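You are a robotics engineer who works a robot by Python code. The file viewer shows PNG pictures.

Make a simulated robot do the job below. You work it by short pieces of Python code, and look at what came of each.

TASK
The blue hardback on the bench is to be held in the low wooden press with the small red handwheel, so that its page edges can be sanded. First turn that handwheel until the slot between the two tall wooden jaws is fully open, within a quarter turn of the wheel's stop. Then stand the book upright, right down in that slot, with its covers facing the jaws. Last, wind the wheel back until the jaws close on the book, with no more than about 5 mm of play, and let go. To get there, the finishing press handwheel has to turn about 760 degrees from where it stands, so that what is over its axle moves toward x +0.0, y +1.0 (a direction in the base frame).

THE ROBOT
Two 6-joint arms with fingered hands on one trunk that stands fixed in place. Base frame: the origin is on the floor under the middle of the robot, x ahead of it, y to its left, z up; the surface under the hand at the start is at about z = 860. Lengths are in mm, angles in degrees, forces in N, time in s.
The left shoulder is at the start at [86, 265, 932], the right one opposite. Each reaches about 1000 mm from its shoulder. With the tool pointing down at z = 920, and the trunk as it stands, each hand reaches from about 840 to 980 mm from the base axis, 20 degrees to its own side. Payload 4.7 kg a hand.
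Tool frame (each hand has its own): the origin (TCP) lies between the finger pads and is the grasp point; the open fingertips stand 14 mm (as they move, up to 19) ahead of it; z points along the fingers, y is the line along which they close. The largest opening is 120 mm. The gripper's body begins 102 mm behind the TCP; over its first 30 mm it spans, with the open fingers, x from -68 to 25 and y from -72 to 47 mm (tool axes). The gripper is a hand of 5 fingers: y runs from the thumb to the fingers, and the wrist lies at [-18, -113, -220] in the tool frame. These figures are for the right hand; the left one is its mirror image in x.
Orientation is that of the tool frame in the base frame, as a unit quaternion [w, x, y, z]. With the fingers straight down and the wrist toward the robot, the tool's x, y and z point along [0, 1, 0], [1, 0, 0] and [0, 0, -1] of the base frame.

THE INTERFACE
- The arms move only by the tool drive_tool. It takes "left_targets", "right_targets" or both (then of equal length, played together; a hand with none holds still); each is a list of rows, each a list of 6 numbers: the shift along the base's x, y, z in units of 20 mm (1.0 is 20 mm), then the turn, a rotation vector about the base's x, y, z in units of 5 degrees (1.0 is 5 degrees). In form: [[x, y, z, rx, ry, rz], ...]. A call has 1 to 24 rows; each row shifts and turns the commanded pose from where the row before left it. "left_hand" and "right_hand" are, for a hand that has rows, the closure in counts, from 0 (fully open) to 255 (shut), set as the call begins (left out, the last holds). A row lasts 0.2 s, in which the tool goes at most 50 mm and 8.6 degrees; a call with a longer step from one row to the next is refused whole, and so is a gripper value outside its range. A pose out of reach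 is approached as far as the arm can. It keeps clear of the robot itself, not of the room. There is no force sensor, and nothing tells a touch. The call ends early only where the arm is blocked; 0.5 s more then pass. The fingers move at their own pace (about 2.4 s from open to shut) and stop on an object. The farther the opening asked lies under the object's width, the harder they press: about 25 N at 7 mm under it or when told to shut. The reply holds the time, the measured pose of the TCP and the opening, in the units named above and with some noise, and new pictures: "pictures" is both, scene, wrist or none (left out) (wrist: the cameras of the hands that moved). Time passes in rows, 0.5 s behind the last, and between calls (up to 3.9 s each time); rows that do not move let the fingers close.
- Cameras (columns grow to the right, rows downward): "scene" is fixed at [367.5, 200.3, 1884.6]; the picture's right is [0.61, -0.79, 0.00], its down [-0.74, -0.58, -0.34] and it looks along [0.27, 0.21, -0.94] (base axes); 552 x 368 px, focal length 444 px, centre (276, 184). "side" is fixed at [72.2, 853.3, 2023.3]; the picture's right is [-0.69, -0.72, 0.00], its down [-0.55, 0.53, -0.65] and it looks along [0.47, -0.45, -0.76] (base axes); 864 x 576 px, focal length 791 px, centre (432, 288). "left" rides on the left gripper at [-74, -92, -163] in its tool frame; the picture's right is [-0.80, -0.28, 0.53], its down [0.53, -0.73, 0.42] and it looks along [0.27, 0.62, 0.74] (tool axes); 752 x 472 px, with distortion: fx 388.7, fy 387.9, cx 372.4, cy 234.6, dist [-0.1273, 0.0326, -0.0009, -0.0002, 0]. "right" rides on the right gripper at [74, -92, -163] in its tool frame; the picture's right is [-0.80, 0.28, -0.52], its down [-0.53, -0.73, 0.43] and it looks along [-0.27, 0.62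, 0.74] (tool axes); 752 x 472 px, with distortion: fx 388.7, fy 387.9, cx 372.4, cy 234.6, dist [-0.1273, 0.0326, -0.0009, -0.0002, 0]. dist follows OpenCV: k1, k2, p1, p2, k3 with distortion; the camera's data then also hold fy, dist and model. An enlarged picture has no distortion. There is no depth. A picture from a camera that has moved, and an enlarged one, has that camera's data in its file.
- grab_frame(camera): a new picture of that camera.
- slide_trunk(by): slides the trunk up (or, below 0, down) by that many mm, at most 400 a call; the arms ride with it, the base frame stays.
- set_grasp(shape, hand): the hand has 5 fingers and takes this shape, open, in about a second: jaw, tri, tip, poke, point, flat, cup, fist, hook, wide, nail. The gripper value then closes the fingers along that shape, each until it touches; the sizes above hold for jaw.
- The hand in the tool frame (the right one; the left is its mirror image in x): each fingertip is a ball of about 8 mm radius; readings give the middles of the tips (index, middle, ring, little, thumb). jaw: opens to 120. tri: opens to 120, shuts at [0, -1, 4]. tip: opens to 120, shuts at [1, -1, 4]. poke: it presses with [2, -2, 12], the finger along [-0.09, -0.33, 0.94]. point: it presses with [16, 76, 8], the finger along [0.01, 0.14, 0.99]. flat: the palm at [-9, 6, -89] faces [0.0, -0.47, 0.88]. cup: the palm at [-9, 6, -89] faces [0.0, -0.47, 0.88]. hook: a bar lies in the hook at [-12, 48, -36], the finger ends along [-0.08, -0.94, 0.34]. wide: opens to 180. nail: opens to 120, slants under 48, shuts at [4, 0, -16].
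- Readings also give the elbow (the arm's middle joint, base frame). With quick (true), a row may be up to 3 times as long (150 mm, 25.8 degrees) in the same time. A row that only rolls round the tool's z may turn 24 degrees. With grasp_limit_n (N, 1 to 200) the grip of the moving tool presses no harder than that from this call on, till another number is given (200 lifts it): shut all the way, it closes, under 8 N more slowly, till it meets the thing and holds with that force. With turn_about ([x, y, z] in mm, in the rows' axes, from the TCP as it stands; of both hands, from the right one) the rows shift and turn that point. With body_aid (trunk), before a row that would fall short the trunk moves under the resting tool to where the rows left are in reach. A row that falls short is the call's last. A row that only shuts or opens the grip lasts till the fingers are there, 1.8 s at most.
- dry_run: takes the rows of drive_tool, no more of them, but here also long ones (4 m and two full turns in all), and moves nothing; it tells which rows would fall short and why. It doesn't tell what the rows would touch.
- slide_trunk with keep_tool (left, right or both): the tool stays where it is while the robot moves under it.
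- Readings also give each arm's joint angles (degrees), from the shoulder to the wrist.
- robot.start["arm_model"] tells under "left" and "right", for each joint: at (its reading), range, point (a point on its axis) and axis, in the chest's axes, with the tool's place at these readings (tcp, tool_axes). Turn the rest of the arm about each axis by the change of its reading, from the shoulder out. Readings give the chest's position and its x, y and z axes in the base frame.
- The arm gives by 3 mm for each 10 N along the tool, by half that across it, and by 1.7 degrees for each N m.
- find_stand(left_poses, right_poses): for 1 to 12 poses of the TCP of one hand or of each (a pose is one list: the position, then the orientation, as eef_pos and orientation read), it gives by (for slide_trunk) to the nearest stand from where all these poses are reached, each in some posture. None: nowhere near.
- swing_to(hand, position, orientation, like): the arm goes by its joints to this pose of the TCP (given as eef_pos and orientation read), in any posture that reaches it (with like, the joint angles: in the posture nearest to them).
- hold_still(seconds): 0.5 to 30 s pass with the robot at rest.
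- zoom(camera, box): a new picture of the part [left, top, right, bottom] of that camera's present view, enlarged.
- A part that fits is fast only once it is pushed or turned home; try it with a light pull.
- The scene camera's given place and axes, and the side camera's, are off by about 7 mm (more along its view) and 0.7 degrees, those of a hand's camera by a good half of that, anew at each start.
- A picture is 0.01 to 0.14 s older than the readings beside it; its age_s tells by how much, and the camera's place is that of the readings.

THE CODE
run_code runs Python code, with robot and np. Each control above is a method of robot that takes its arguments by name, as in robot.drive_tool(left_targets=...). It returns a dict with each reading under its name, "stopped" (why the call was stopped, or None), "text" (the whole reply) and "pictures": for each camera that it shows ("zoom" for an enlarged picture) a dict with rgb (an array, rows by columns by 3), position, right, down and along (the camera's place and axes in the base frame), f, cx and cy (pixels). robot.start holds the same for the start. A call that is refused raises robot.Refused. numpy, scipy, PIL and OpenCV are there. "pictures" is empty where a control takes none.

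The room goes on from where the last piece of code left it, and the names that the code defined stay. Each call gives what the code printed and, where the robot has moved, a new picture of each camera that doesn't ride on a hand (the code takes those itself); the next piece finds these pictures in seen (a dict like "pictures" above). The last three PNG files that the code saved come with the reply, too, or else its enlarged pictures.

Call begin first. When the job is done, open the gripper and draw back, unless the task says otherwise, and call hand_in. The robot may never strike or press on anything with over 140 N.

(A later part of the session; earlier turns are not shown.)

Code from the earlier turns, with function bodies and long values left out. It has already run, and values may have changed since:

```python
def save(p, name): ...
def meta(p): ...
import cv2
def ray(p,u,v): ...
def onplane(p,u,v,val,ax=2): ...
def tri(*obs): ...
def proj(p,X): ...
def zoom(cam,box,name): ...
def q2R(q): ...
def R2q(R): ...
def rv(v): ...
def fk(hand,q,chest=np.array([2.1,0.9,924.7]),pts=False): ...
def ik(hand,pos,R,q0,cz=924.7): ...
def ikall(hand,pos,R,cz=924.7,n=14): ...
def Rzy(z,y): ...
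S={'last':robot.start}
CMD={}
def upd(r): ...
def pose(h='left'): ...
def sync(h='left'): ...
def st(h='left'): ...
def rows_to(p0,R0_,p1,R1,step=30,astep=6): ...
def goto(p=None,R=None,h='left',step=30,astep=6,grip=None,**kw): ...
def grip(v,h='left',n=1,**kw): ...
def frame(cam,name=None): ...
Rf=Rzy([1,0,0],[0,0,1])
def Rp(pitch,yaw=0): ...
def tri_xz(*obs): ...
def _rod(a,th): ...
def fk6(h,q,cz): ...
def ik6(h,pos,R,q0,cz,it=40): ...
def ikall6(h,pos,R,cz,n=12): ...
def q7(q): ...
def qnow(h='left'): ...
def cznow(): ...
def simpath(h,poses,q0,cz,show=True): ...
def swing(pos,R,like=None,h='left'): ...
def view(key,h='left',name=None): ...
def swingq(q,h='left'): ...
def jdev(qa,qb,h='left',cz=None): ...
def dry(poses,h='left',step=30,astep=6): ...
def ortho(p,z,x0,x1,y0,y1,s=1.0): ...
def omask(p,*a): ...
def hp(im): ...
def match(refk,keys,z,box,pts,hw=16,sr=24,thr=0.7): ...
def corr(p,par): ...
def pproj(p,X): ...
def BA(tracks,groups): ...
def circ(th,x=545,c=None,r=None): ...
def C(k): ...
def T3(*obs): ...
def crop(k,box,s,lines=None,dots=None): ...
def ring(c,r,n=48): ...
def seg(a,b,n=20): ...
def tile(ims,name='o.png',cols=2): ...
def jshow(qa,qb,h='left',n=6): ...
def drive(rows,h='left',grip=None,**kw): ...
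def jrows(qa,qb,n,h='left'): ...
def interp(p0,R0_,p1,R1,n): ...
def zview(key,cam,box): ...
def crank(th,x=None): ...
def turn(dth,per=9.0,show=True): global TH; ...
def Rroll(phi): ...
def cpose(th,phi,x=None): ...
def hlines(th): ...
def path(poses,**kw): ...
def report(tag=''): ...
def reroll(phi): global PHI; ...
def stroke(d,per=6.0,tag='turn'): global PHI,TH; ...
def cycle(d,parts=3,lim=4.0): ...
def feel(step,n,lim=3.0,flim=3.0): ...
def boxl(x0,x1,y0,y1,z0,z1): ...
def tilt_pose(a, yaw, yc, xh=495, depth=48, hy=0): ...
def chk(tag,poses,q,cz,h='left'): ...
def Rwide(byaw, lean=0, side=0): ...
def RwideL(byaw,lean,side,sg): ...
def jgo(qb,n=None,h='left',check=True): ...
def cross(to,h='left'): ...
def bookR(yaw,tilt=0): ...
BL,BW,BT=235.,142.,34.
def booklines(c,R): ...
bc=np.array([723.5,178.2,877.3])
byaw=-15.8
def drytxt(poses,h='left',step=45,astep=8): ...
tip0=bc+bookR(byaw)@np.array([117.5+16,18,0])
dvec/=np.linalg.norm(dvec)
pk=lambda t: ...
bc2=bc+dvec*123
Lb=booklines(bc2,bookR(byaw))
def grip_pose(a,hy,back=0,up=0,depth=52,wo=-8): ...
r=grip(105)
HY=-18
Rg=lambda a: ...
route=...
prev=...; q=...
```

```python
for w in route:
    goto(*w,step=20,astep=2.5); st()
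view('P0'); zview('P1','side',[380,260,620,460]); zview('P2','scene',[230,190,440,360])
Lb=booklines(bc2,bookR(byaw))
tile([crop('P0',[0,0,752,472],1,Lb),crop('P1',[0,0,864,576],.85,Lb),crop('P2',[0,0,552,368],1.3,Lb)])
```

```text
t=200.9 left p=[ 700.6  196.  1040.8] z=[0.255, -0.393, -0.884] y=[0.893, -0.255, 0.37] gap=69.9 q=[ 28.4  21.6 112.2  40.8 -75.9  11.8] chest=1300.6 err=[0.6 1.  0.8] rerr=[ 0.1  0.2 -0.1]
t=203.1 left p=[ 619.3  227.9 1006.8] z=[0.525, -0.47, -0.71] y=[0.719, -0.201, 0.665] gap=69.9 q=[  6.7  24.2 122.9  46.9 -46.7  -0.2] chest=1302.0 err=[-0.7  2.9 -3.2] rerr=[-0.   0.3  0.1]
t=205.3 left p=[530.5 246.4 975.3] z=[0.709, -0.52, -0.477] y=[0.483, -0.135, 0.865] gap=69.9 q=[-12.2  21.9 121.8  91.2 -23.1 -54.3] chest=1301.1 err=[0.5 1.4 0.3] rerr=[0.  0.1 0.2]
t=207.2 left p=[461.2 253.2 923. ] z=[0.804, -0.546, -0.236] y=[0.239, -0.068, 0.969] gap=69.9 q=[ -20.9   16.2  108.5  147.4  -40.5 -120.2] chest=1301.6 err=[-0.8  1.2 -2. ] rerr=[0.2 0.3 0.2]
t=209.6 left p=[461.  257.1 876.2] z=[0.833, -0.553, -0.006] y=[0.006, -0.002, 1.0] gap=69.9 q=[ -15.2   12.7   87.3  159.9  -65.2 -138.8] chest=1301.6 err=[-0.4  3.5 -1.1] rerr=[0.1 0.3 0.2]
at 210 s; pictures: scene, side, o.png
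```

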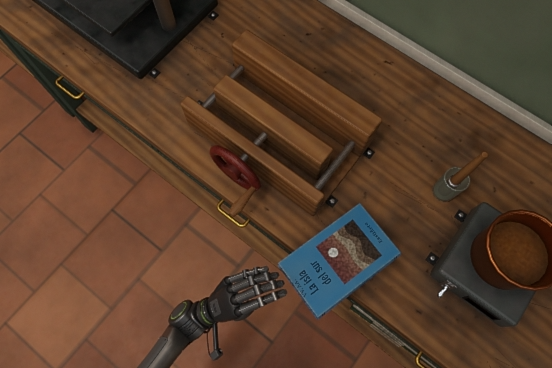

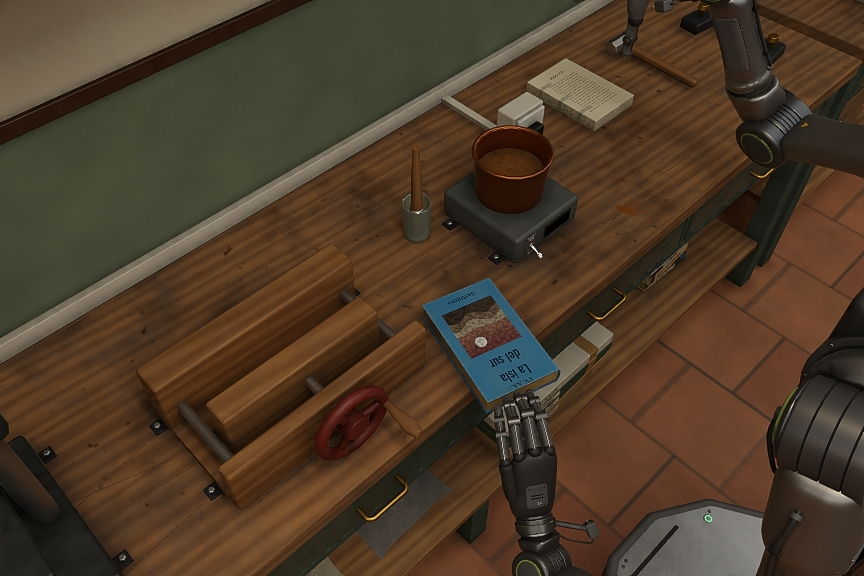

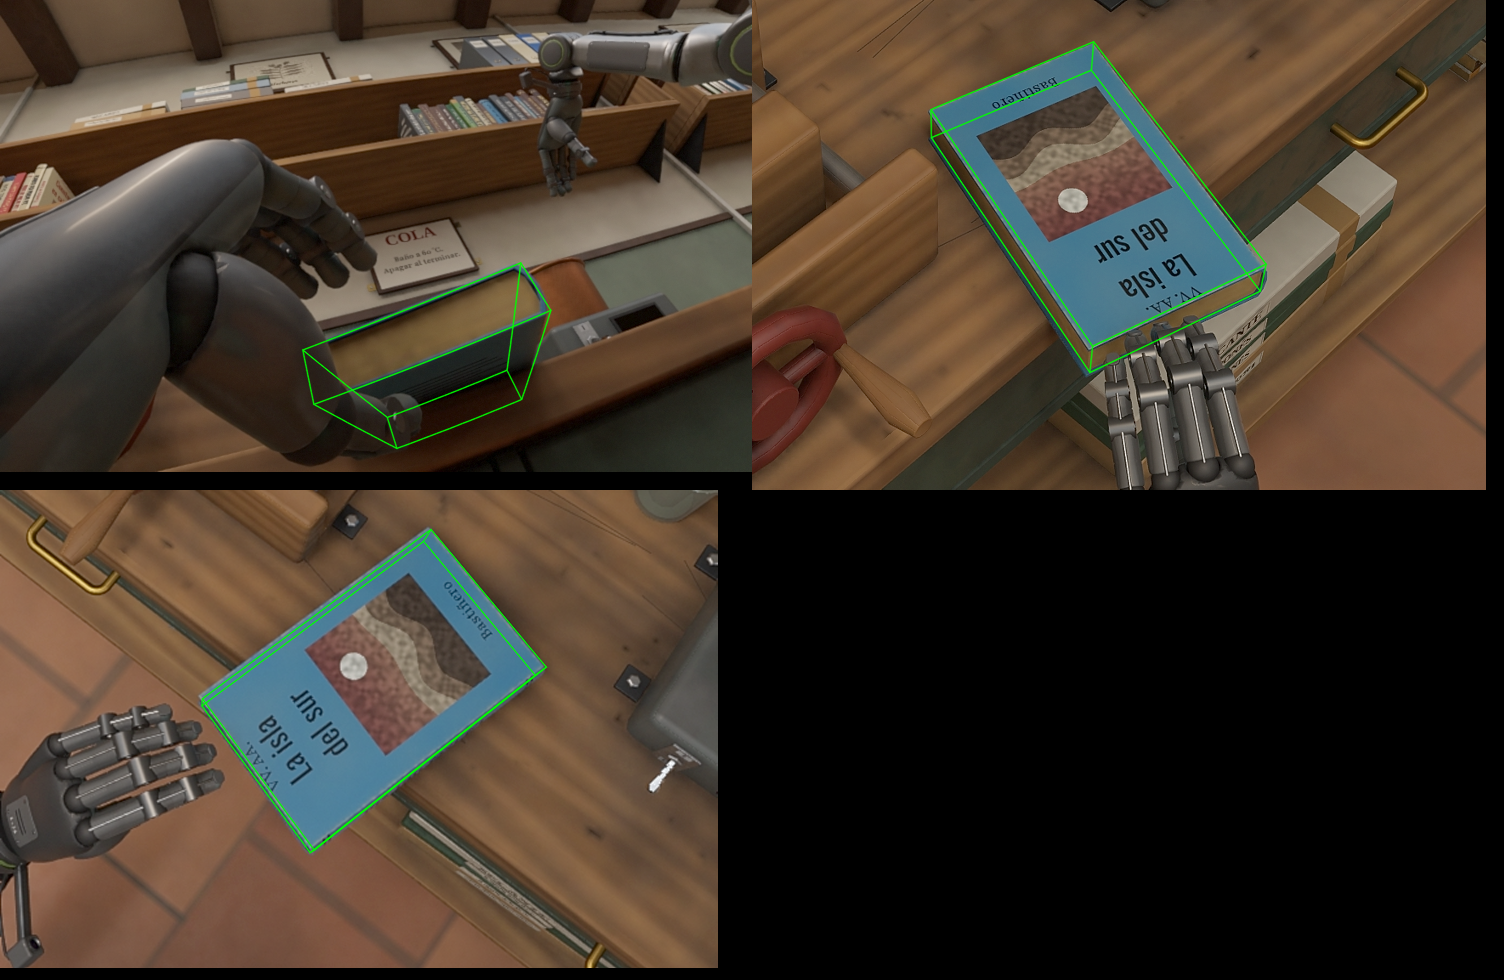

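```python
bc2=bc2+[0,1.5,0]; byaw=-16.2
G=grip_pose(0,HY); print(G[0]); print(drytxt([G]+[grip_pose(a,HY) for a in range(6,91,6)],step=45,astep=6.5))
goto(*grip_pose(0,HY,45),step=10); st()
goto(*G,step=8); st()
view('P3'); zview('P4','side',[400,290,600,450])
tile([crop('P3',[0,0,752,472],1,booklines(bc2,bookR(byaw))),crop('P4',[0,0,864,576],.85)])
```

```text
[536.3 205.5 877.3]
(17, 'every row is in reach')
t=211.1 left p=[499.1 231.9 876.7] z=[0.831, -0.557, -0.008] y=[0.008, -0.002, 1.0] gap=69.9 q=[ -10.9   10.2   84.8  157.2  -63.4 -138.2] chest=1301.6 err=[ 0.   1.1 -0.6] rerr=[0.1 0.4 0.4]
t=212.9 left p=[535.4 208.4 876.6] z=[0.83, -0.558, -0.008] y=[0.009, -0.002, 1.0] gap=69.9 q=[  -6.5    7.8   81.7  154.9  -62.  -138.6] chest=1301.3 err=[-0.9  2.9 -0.7] rerr=[0.1 0.5 0.3]
at 213 s; pictures: scene, side, o.png
```

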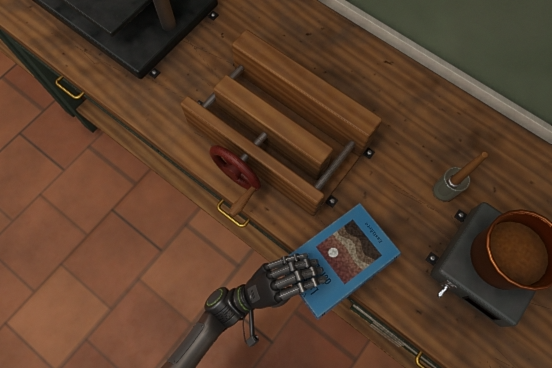

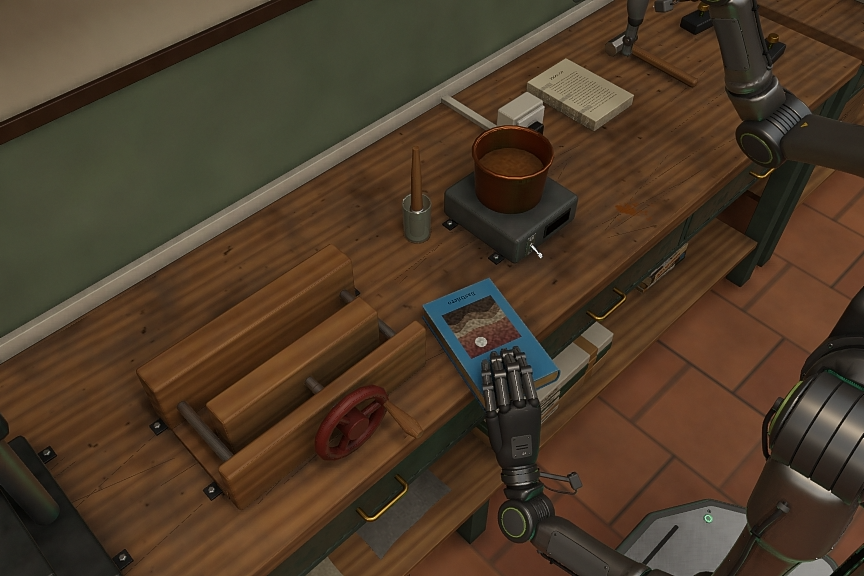

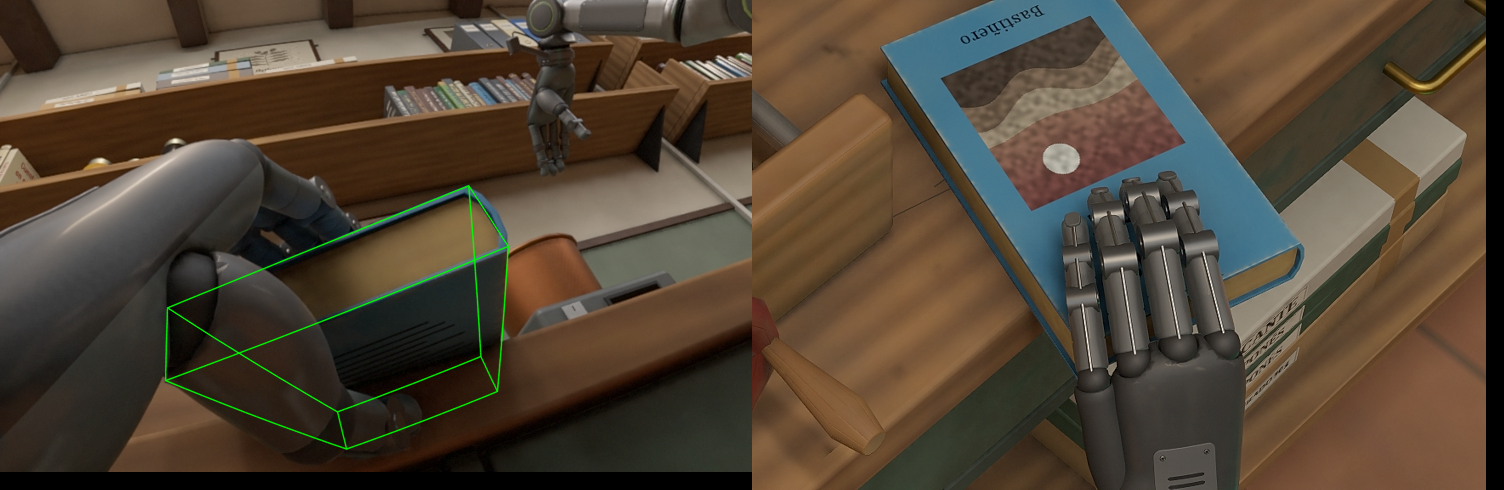

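```python
CMD['left']=(CMD['left'][0]+[-0.5,2,-0.6],CMD['left'][1]); goto(*G)
r=grip(168,grasp_limit_n=200); print(r['left_finger_gap'],r['left_fingertips'])
r=grip(255,n=3); st(); print(r['left_fingertips'])
view('P5')
r=path([grip_pose(a,HY) for a in np.arange(1.5,12.1,1.5)]); st(); print(r['left_fingertips'])
def book_at(a):
    Rb=bookR(byaw,a); return bc2+bookR(byaw)@np.array([BL/2,0,-BT/2])+Rb@np.array([-BL/2,0,BT/2]),Rb
view('P6'); zview('P7','side',[390,260,600,440])
tile([crop('P5',[0,0,752,472],1,booklines(*book_at(0))),crop('P6',[0,0,752,472],1,booklines(*book_at(12))),crop('P7',[0,0,864,576],.85,booklines(*book_at(12)))])
```

```text
42.1 [[-6.8, 28.5, 3.9], [13.8, 29.2, 4.8], [33.1, 28.9, -0.3], [52.2, 32.8, -14.4], [0.0, -29.2, 2.5]]
t=216.5 left p=[537.  204.6 876.6] z=[0.828, -0.56, -0.006] y=[0.002, -0.007, 1.0] gap=30.7 q=[  -6.3    7.6   81.7  154.6  -62.  -138.8] chest=1301.4 err=[ 0.7 -0.9 -0.7] rerr=[0.4 0.1 0.1]
[[-7.4, 22.8, 4.7], [13.4, 25.4, 5.5], [32.8, 24.7, 1.2], [51.2, 23.8, -15.1], [0.0, -22.9, 3.1]]
t=218.6 left p=[543.6 204.4 914.7] z=[0.809, -0.553, -0.2] y=[0.201, -0.058, 0.978] gap=29.1 q=[ -10.1    9.    99.6  140.3  -41.2 -119.5] chest=1301.3 err=[ 0.1  1.  -0.3] rerr=[0.1 0.1 0.2]
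[[-6.9, 22.0, 4.8], [12.7, 23.0, 3.6], [32.5, 22.9, -0.6], [51.2, 23.2, -14.5], [0.3, -25.1, 3.6]]
at 219 s; pictures: scene, side, o.png
```

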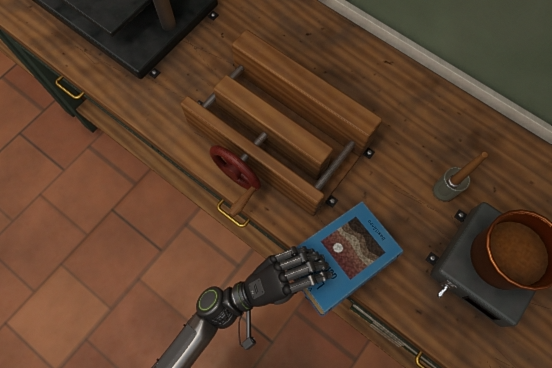

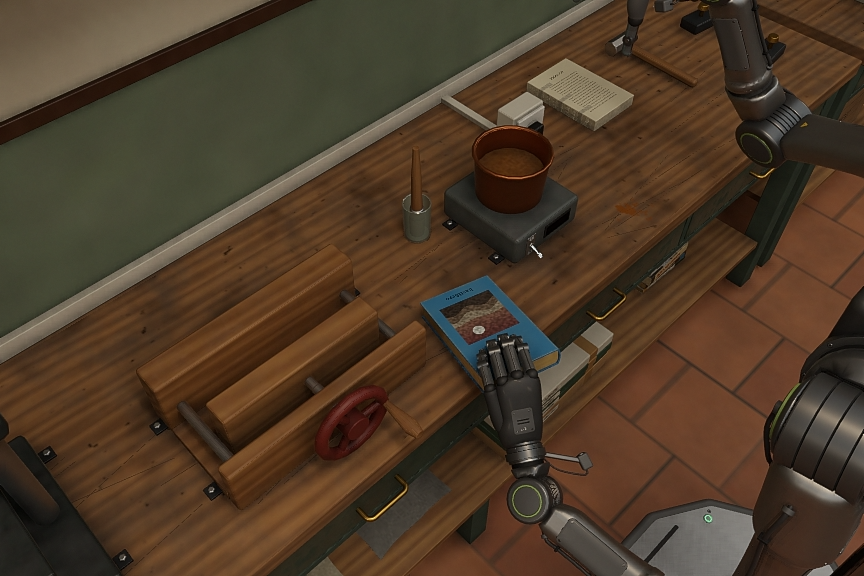

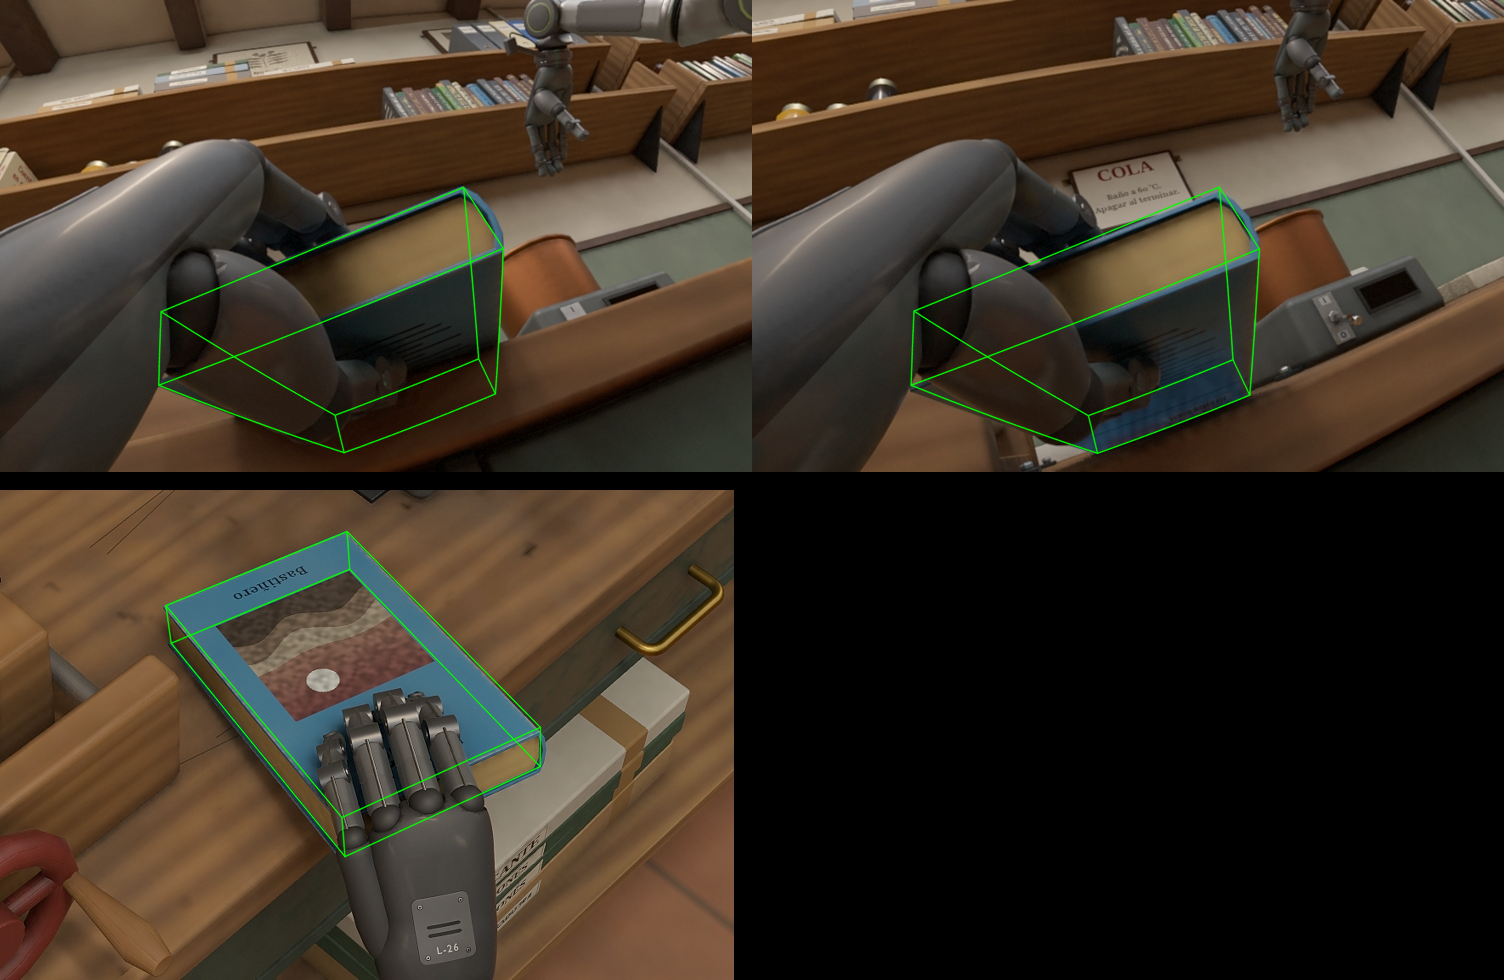

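```python
r=path([grip_pose(a,HY) for a in np.arange(13.5,45.1,1.5)]); st(); print(r['left_fingertips'])
view('P8')
r=path([grip_pose(a,HY,up=(a-45)/41*1.5) for a in np.linspace(47,86,20)]); st(); print(r['left_fingertips'])
view('P9'); zview('P10','side',[340,170,580,380]); zview('P11','scene',[280,130,490,300])
tile([crop('P8',[0,0,752,472],1,booklines(*book_at(45))),crop('P9',[0,0,752,472],1,booklines(*book_at(86))),crop('P10',[0,0,864,576],.85,booklines(*book_at(86))),crop('P11',[0,0,552,368],1.3,booklines(*book_at(86)))])
```

```text
t=223.4 left p=[ 601.   186.5 1002.4] z=[0.557, -0.484, -0.674] y=[0.679, -0.201, 0.706] gap=29.4 q=[  3.8  15.7 125.7  44.9 -47.2  -7. ] chest=1302.1 err=[ 1.7 -0.7  0.7] rerr=[ 0.1  0.1 -0.2]
[[-7.2, 22.9, 3.4], [13.3, 23.4, 5.0], [32.5, 22.9, -0.6], [51.2, 23.2, -14.5], [-1.5, -25.0, 3.0]]
t=228.0 left p=[ 718.2  152.2 1046.4] z=[-0.027, -0.321, -0.947] y=[0.96, -0.273, 0.065] gap=29.2 q=[ 40.9  15.2 101.8  36.  -96.2  16.1] chest=1301.8 err=[ 2.1 -1.   0.9] rerr=[-0.3  0.4  0.3]
[[-7.0, 24.8, 4.4], [13.1, 24.8, 5.3], [32.5, 22.9, -0.6], [50.5, 23.4, -14.6], [-1.2, -24.0, 2.9]]
at 228 s; pictures: scene, side, o.png
```

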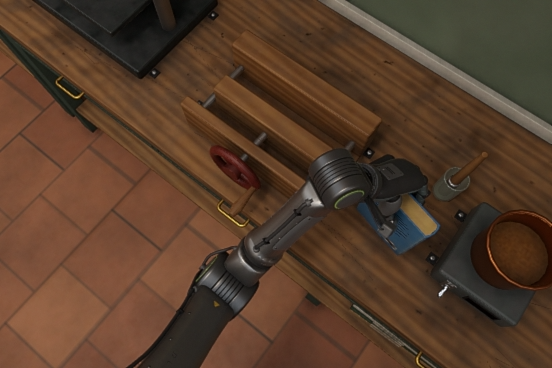

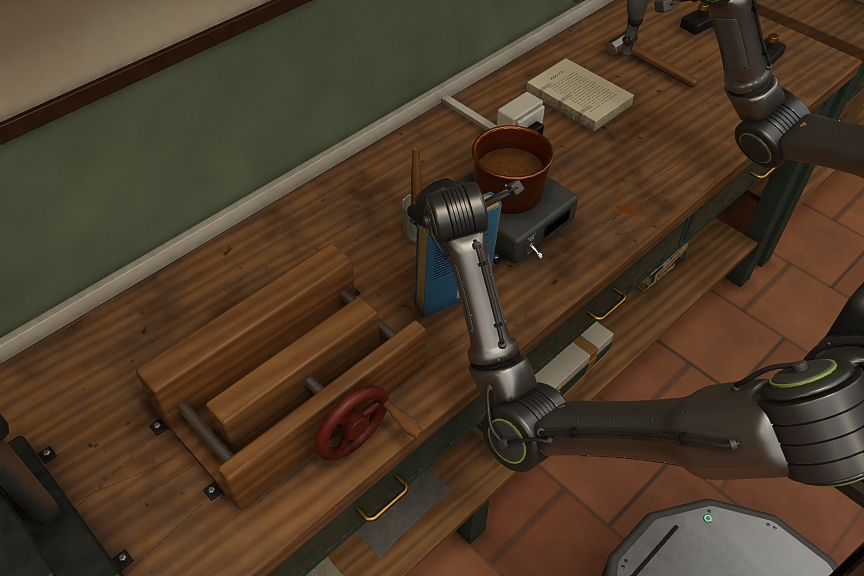

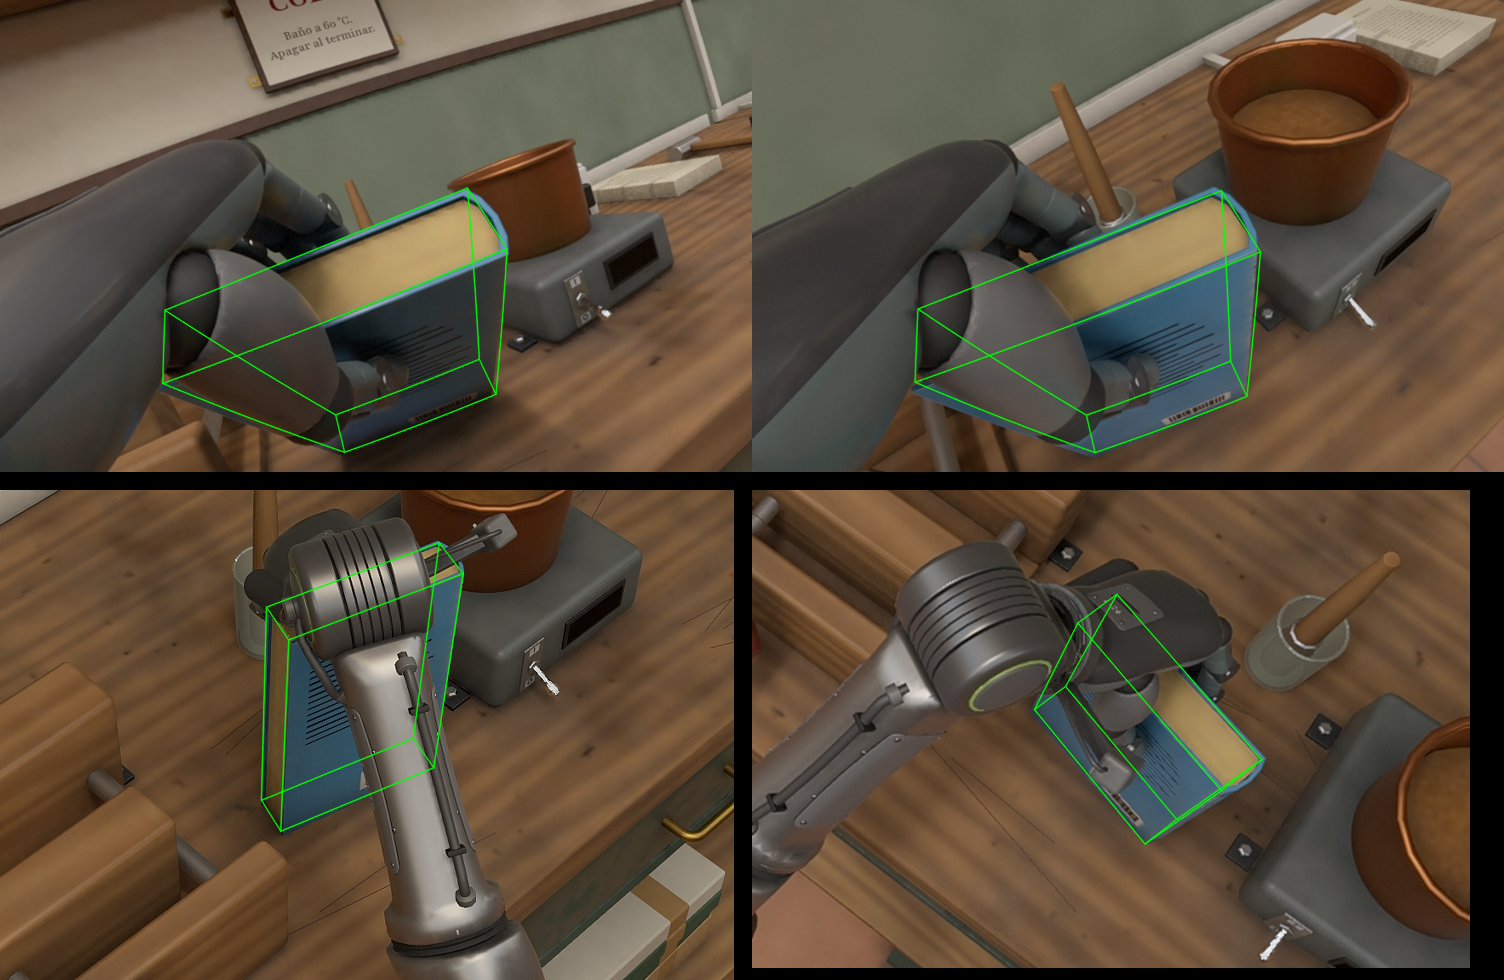

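```python
cb,Rb=book_at(0); pg,Rg0=grip_pose(0,HY)
BIT=(Rg0.T@(cb-pg),Rg0.T@Rb)          # book in tool frame
def hand_for(c,R): Rt=R@BIT[1].T; return np.array(c,float)-Rt@BIT[0],Rt
def book_now(): p,R=pose(); return p+R@BIT[0],R@BIT[1]
c90,R90=book_at(90)
goto(*hand_for(c90+[-4,2,25],R90),step=5,astep=1); st(); print(S['last']['left_fingertips'])
robot.hold_still(seconds=1); view('Q0')
r=upd(robot.slide_trunk(by=100)); sync(); sync('right'); st()
A=hand_for(c90+[5,20,172],R90); B=hand_for([800,500,1032+117.5],bookR(0,90)); Cc=hand_for([818,500,873+117.5],bookR(0,90))
q=chk('A',interp(*CMD['left'],*A,3),qnow(),cznow()); q=chk('B',interp(*A,*B,10),q,cznow()); q=chk('C',interp(*B,*Cc,5),q,cznow())
print(drytxt([A,B,Cc]))
view('Q1'); zview('Q2','side',[340,130,580,350])
tile([crop('Q0',[0,0,752,472],1),crop('Q1',[0,0,752,472],1,booklines(*book_now())),crop('Q2',[0,0,864,576],.85,booklines(*book_now()))])
```

```text
t=230.1 left p=[ 724.7  150.2 1068.7] z=[-0.09, -0.3, -0.95] y=[0.961, -0.277, -0.004] gap=29.0 q=[  45.8   15.9   98.2   37.2 -101.    17.6] chest=1300.2 err=[ 0.3 -1.5  0.4] rerr=[-0.2  0.3  0.1]
[[-7.0, 24.8, 4.4], [13.1, 24.8, 5.3], [33.7, 23.7, 0.0], [50.9, 22.8, -13.8], [-0.1, -24.1, 2.3]]
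t=233.1 left p=[ 724.9  151.4 1168.6] z=[-0.09, -0.3, -0.95] y=[0.961, -0.277, -0.004] gap=29.0 q=[  46.1   16.    98.3   37.4 -101.3   17.9] chest=1399.0 err=[0. 0. 0.] rerr=[0. 0. 0.]
A          end [  50.   20.   95.   42. -102.   19.] marg [113.  40.  48. 122.  13. 153.] min|q5| 101 e 0 dq 2
B          end [ 51.  47.  64.  58. -83.   5.] marg [114.  47.  50. 106.  15. 153.] min|q5| 83 e 0 dq 5
C          end [ 45.  40.  51.  56. -69.  -7.] marg [111.  63.  49. 107.  34. 165.] min|q5| 69 e 0 dq 4
(14, 'every row is in reach')
at 233 s; pictures: scene, side, o.png
```

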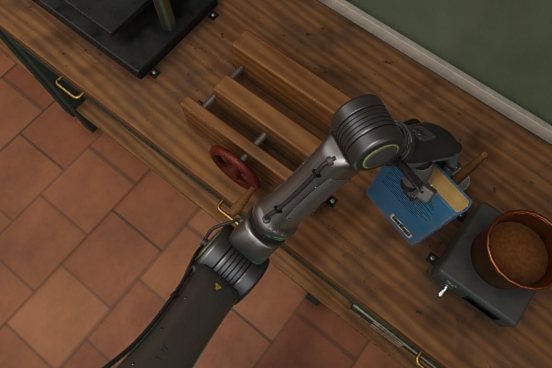

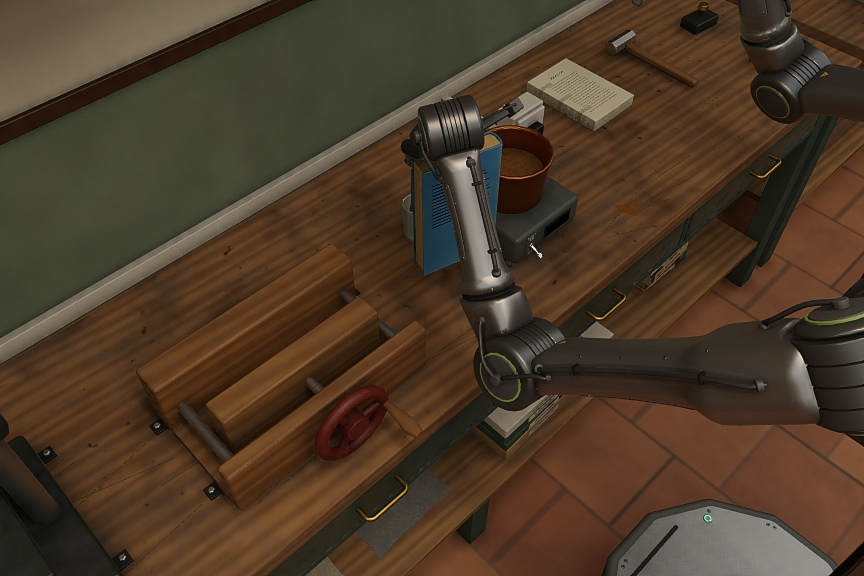

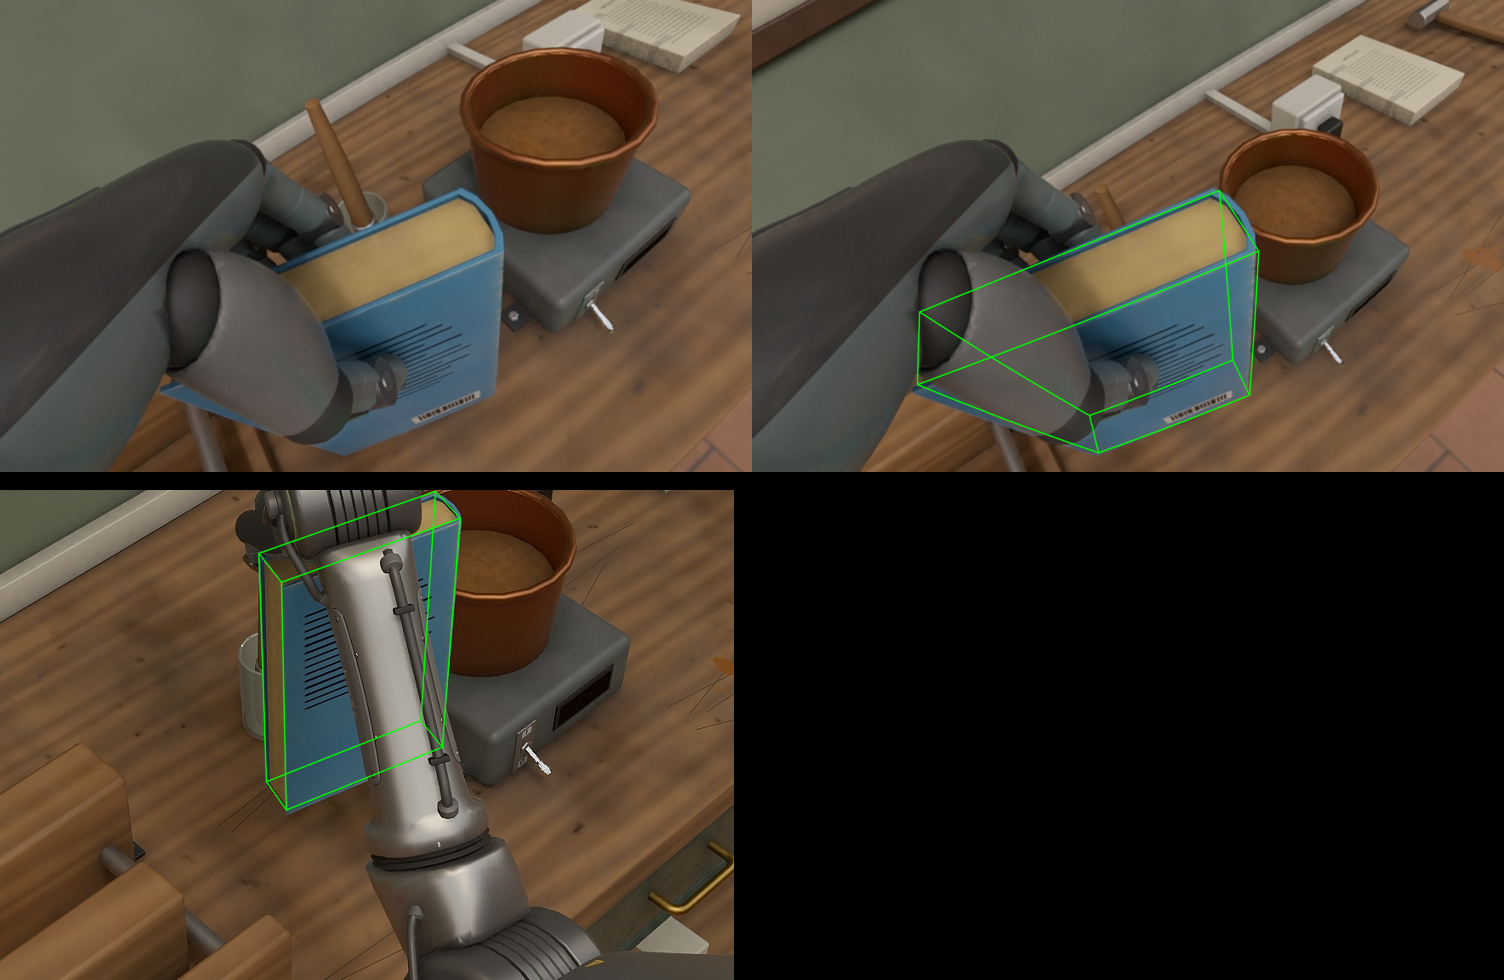

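```python
goto(*A,step=10); goto(*B,step=18,astep=2); st(); print(S['last']['left_fingertips'])
view('Q3'); zview('Q4','side',[130,130,450,450]); zview('Q5','scene',[165,0,405,200])
JAW=boxl(838,894,304,696,873,988)+boxl(719,764,350,650,873,988)
Lb=booklines(*book_now())
tile([crop('Q3',[0,0,752,472],1,Lb+JAW),crop('Q4',[0,0,864,576],.85,Lb),crop('Q5',[0,0,552,368],1.3,Lb)])
```

```text
t=239.3 left p=[ 800.2  492.9 1215.5] z=[0.004, -0.306, -0.952] y=[1.0, -0.004, 0.005] gap=28.9 q=[ 50.4  48.2  66.5  58.4 -83.8   6. ] chest=1399.5 err=[0.2 0.9 0.5] rerr=[ 0.2 -0.3 -0.2]
[[-8.2, 24.3, 4.9], [13.1, 24.8, 5.3], [32.9, 23.2, 1.1], [49.7, 23.3, -14.0], [-0.1, -24.1, 2.3]]
at 239 s; pictures: scene, side, o.png
```

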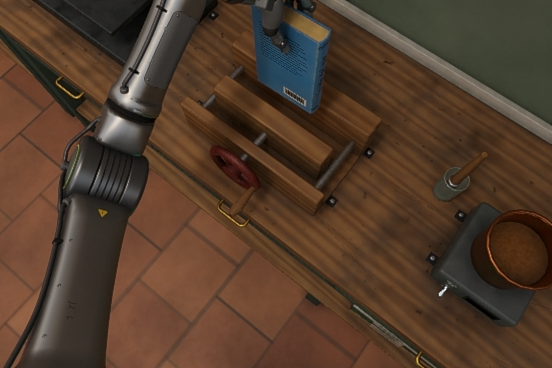

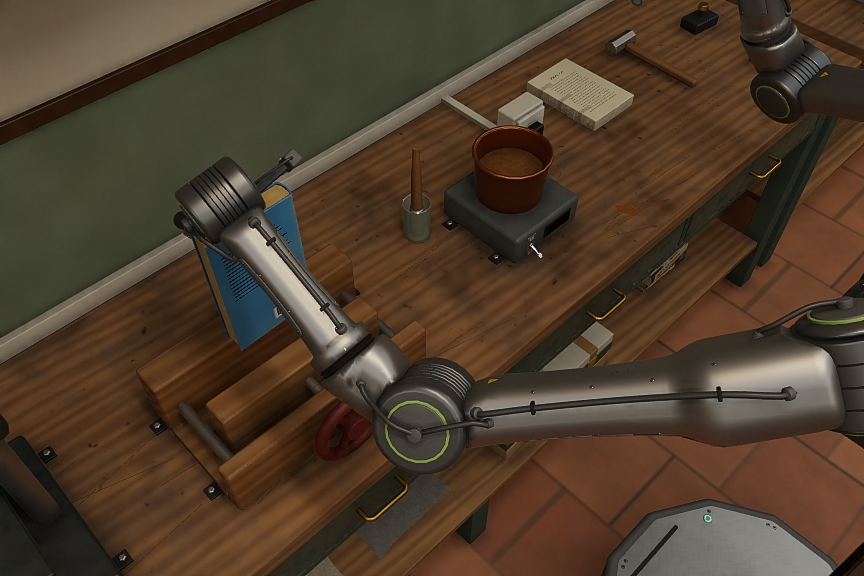

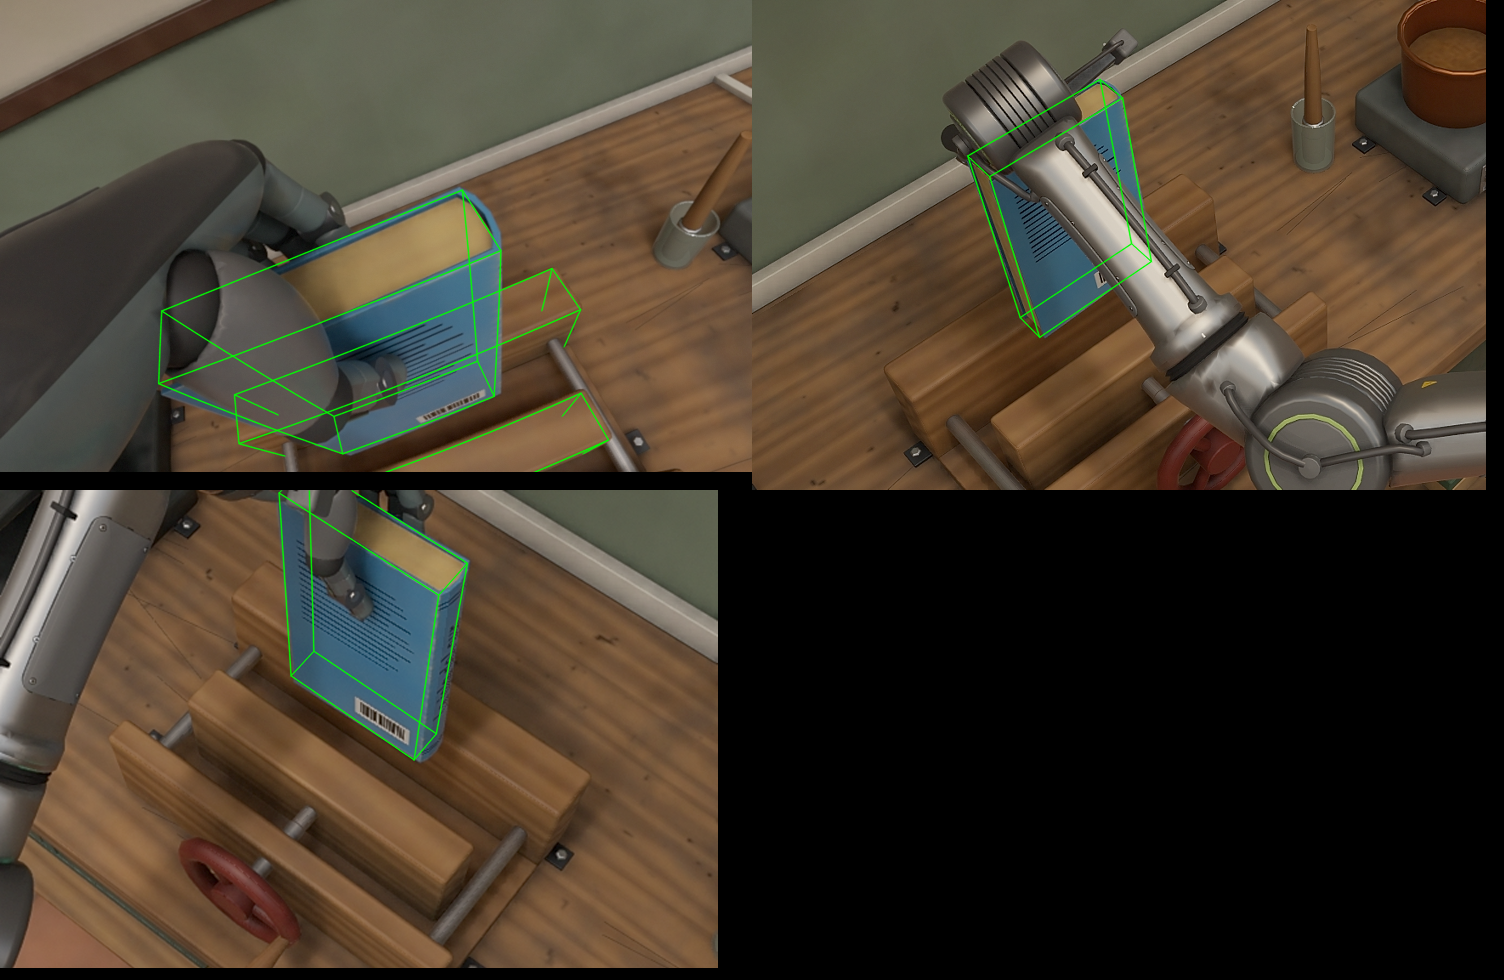

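```python
print('floor',onplane(C('L8'),452.5,224.5,304,1),onplane(C('L8'),452.5,224.5,838,0),onplane(C('L8'),380,286,304,1))
Rup=bookR(0,90)
goto(*hand_for([802,500,975+117.5],Rup),step=10); st()
goto(*hand_for([806,500,886+117.5],Rup),step=10); st(); print(S['last']['left_fingertips'])
zview('Q3','left',[330,170,720,470]); zview('Q4','side',[130,200,400,480]); zview('Q5','scene',[200,0,400,190])
Lb=booklines(*book_now())
tile([crop('Q3',[0,0,752,472],1,Lb+JAW),crop('Q4',[0,0,864,576],.85,Lb),crop('Q5',[0,0,552,368],1.3,Lb)])
```

```text
floor [841. 304. 868.] [838.  297.4 878.3] [739.7 304.  861.9]
t=241.7 left p=[ 800.8  492.6 1158.7] z=[0.003, -0.306, -0.952] y=[1.0, -0.006, 0.005] gap=29.6 q=[ 46.4  46.2  65.6  57.7 -79.4   3.8] chest=1399.6 err=[-1.2  0.6  0.7] rerr=[ 0.2 -0.3 -0.4]
t=244.0 left p=[ 805.9  491.9 1071.5] z=[0.002, -0.307, -0.952] y=[1.0, -0.005, 0.004] gap=29.6 q=[ 42.4  42.1  60.1  56.4 -71.6  -2.1] chest=1399.6 err=[-0.1 -0.1  2.5] rerr=[ 0.1 -0.2 -0.3]
[[-6.1, 23.9, 3.0], [13.4, 23.7, 4.2], [33.8, 23.4, 1.3], [51.0, 22.0, -14.7], [-0.1, -24.1, 2.3]]
at 244 s; pictures: scene, side, o.png
```

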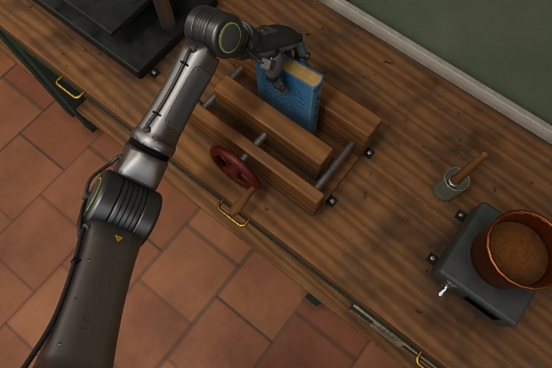

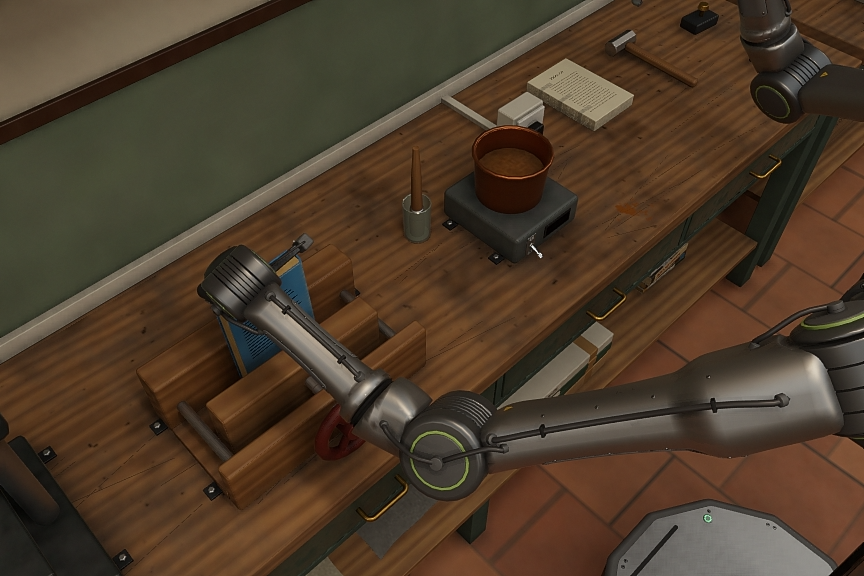

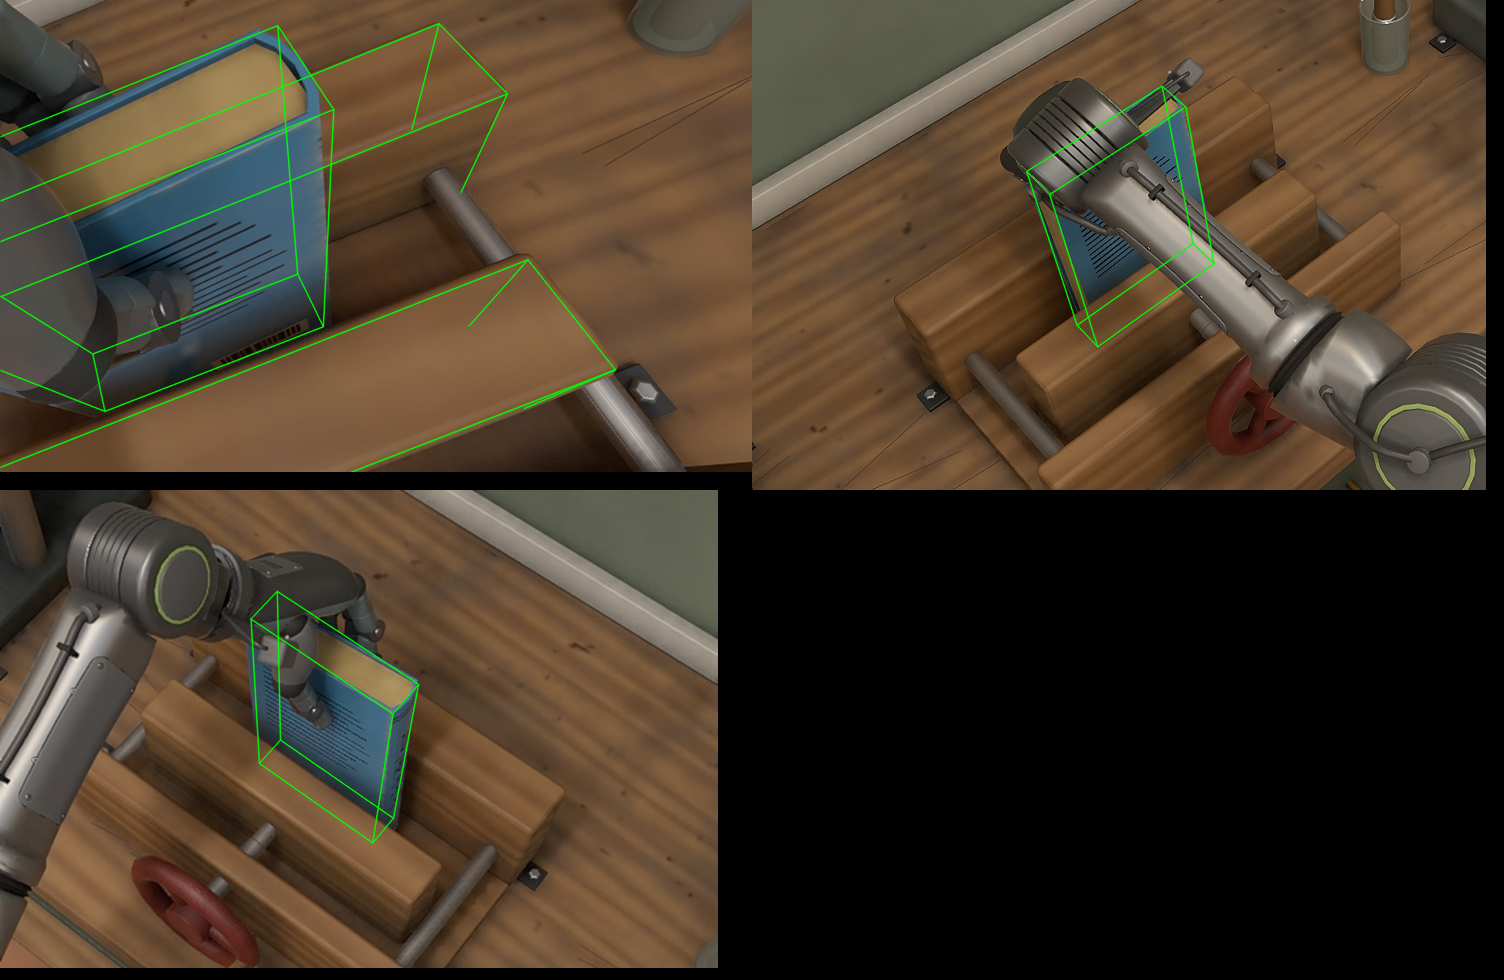

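```python
c,Rn=book_now(); xf=c[0]-17
print('model near top right',c+Rn@np.array([-BL/2,-BW/2,-BT/2]))
print('seen',onplane(C('Q3'),321,113,xf,0),'far',onplane(C('Q3'),261,30,xf+34,0))
a=onplane(C('Q3'),80,222,xf,0); b=onplane(C('Q3'),300,122,xf,0); print('top edge',a,b,'slope deg',np.degrees(np.arctan2(a[2]-b[2],a[1]-b[1])))
a=onplane(C('Q3'),213,365,xf,0); b=onplane(C('Q3'),306,322,xf,0); print('barcode',a,b)
def orthox(p,x,y0,y1,z0,z1,s=0.5):
    q=dict(p); M=np.array([[0,0,1],[0,1,0],[1,0,0.]])
    for k in('position','right','down','along'): q[k]=M@np.array(p[k],float)
    return ortho(q,x,z0,z1,y0,y1,s)
ims=[]
for k in('Q3','Q4','Q5'):
    im=orthox(C(k),xf,400,600,860,1140).copy(); im=(255*(im/255.)**0.7).astype(np.uint8)
    for y in (c[1]-71,c[1]+71): cv2.line(im,(int((600-y)*2),0),(int((600-y)*2),560),(0,255,0),1)
    for z in (c[2]-117.5,c[2]+117.5): cv2.line(im,(0,int((1140-z)*2)),(400,int((1140-z)*2)),(0,255,0),1)
    ims.append(im)
tile(ims,cols=3)
```

```text
model near top right [ 788.4  428.9 1123.3]
seen [ 789.2  432.1 1122.8] far [ 823.2  433.8 1123.6]
top edge [ 789.2  503.  1116.8] [ 789.2  438.  1122.5] slope deg -5.006202113952823
barcode [789.2 498.8 901.5] [789.2 440.1 915.8]
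at 244 s; pictures: o.png
```

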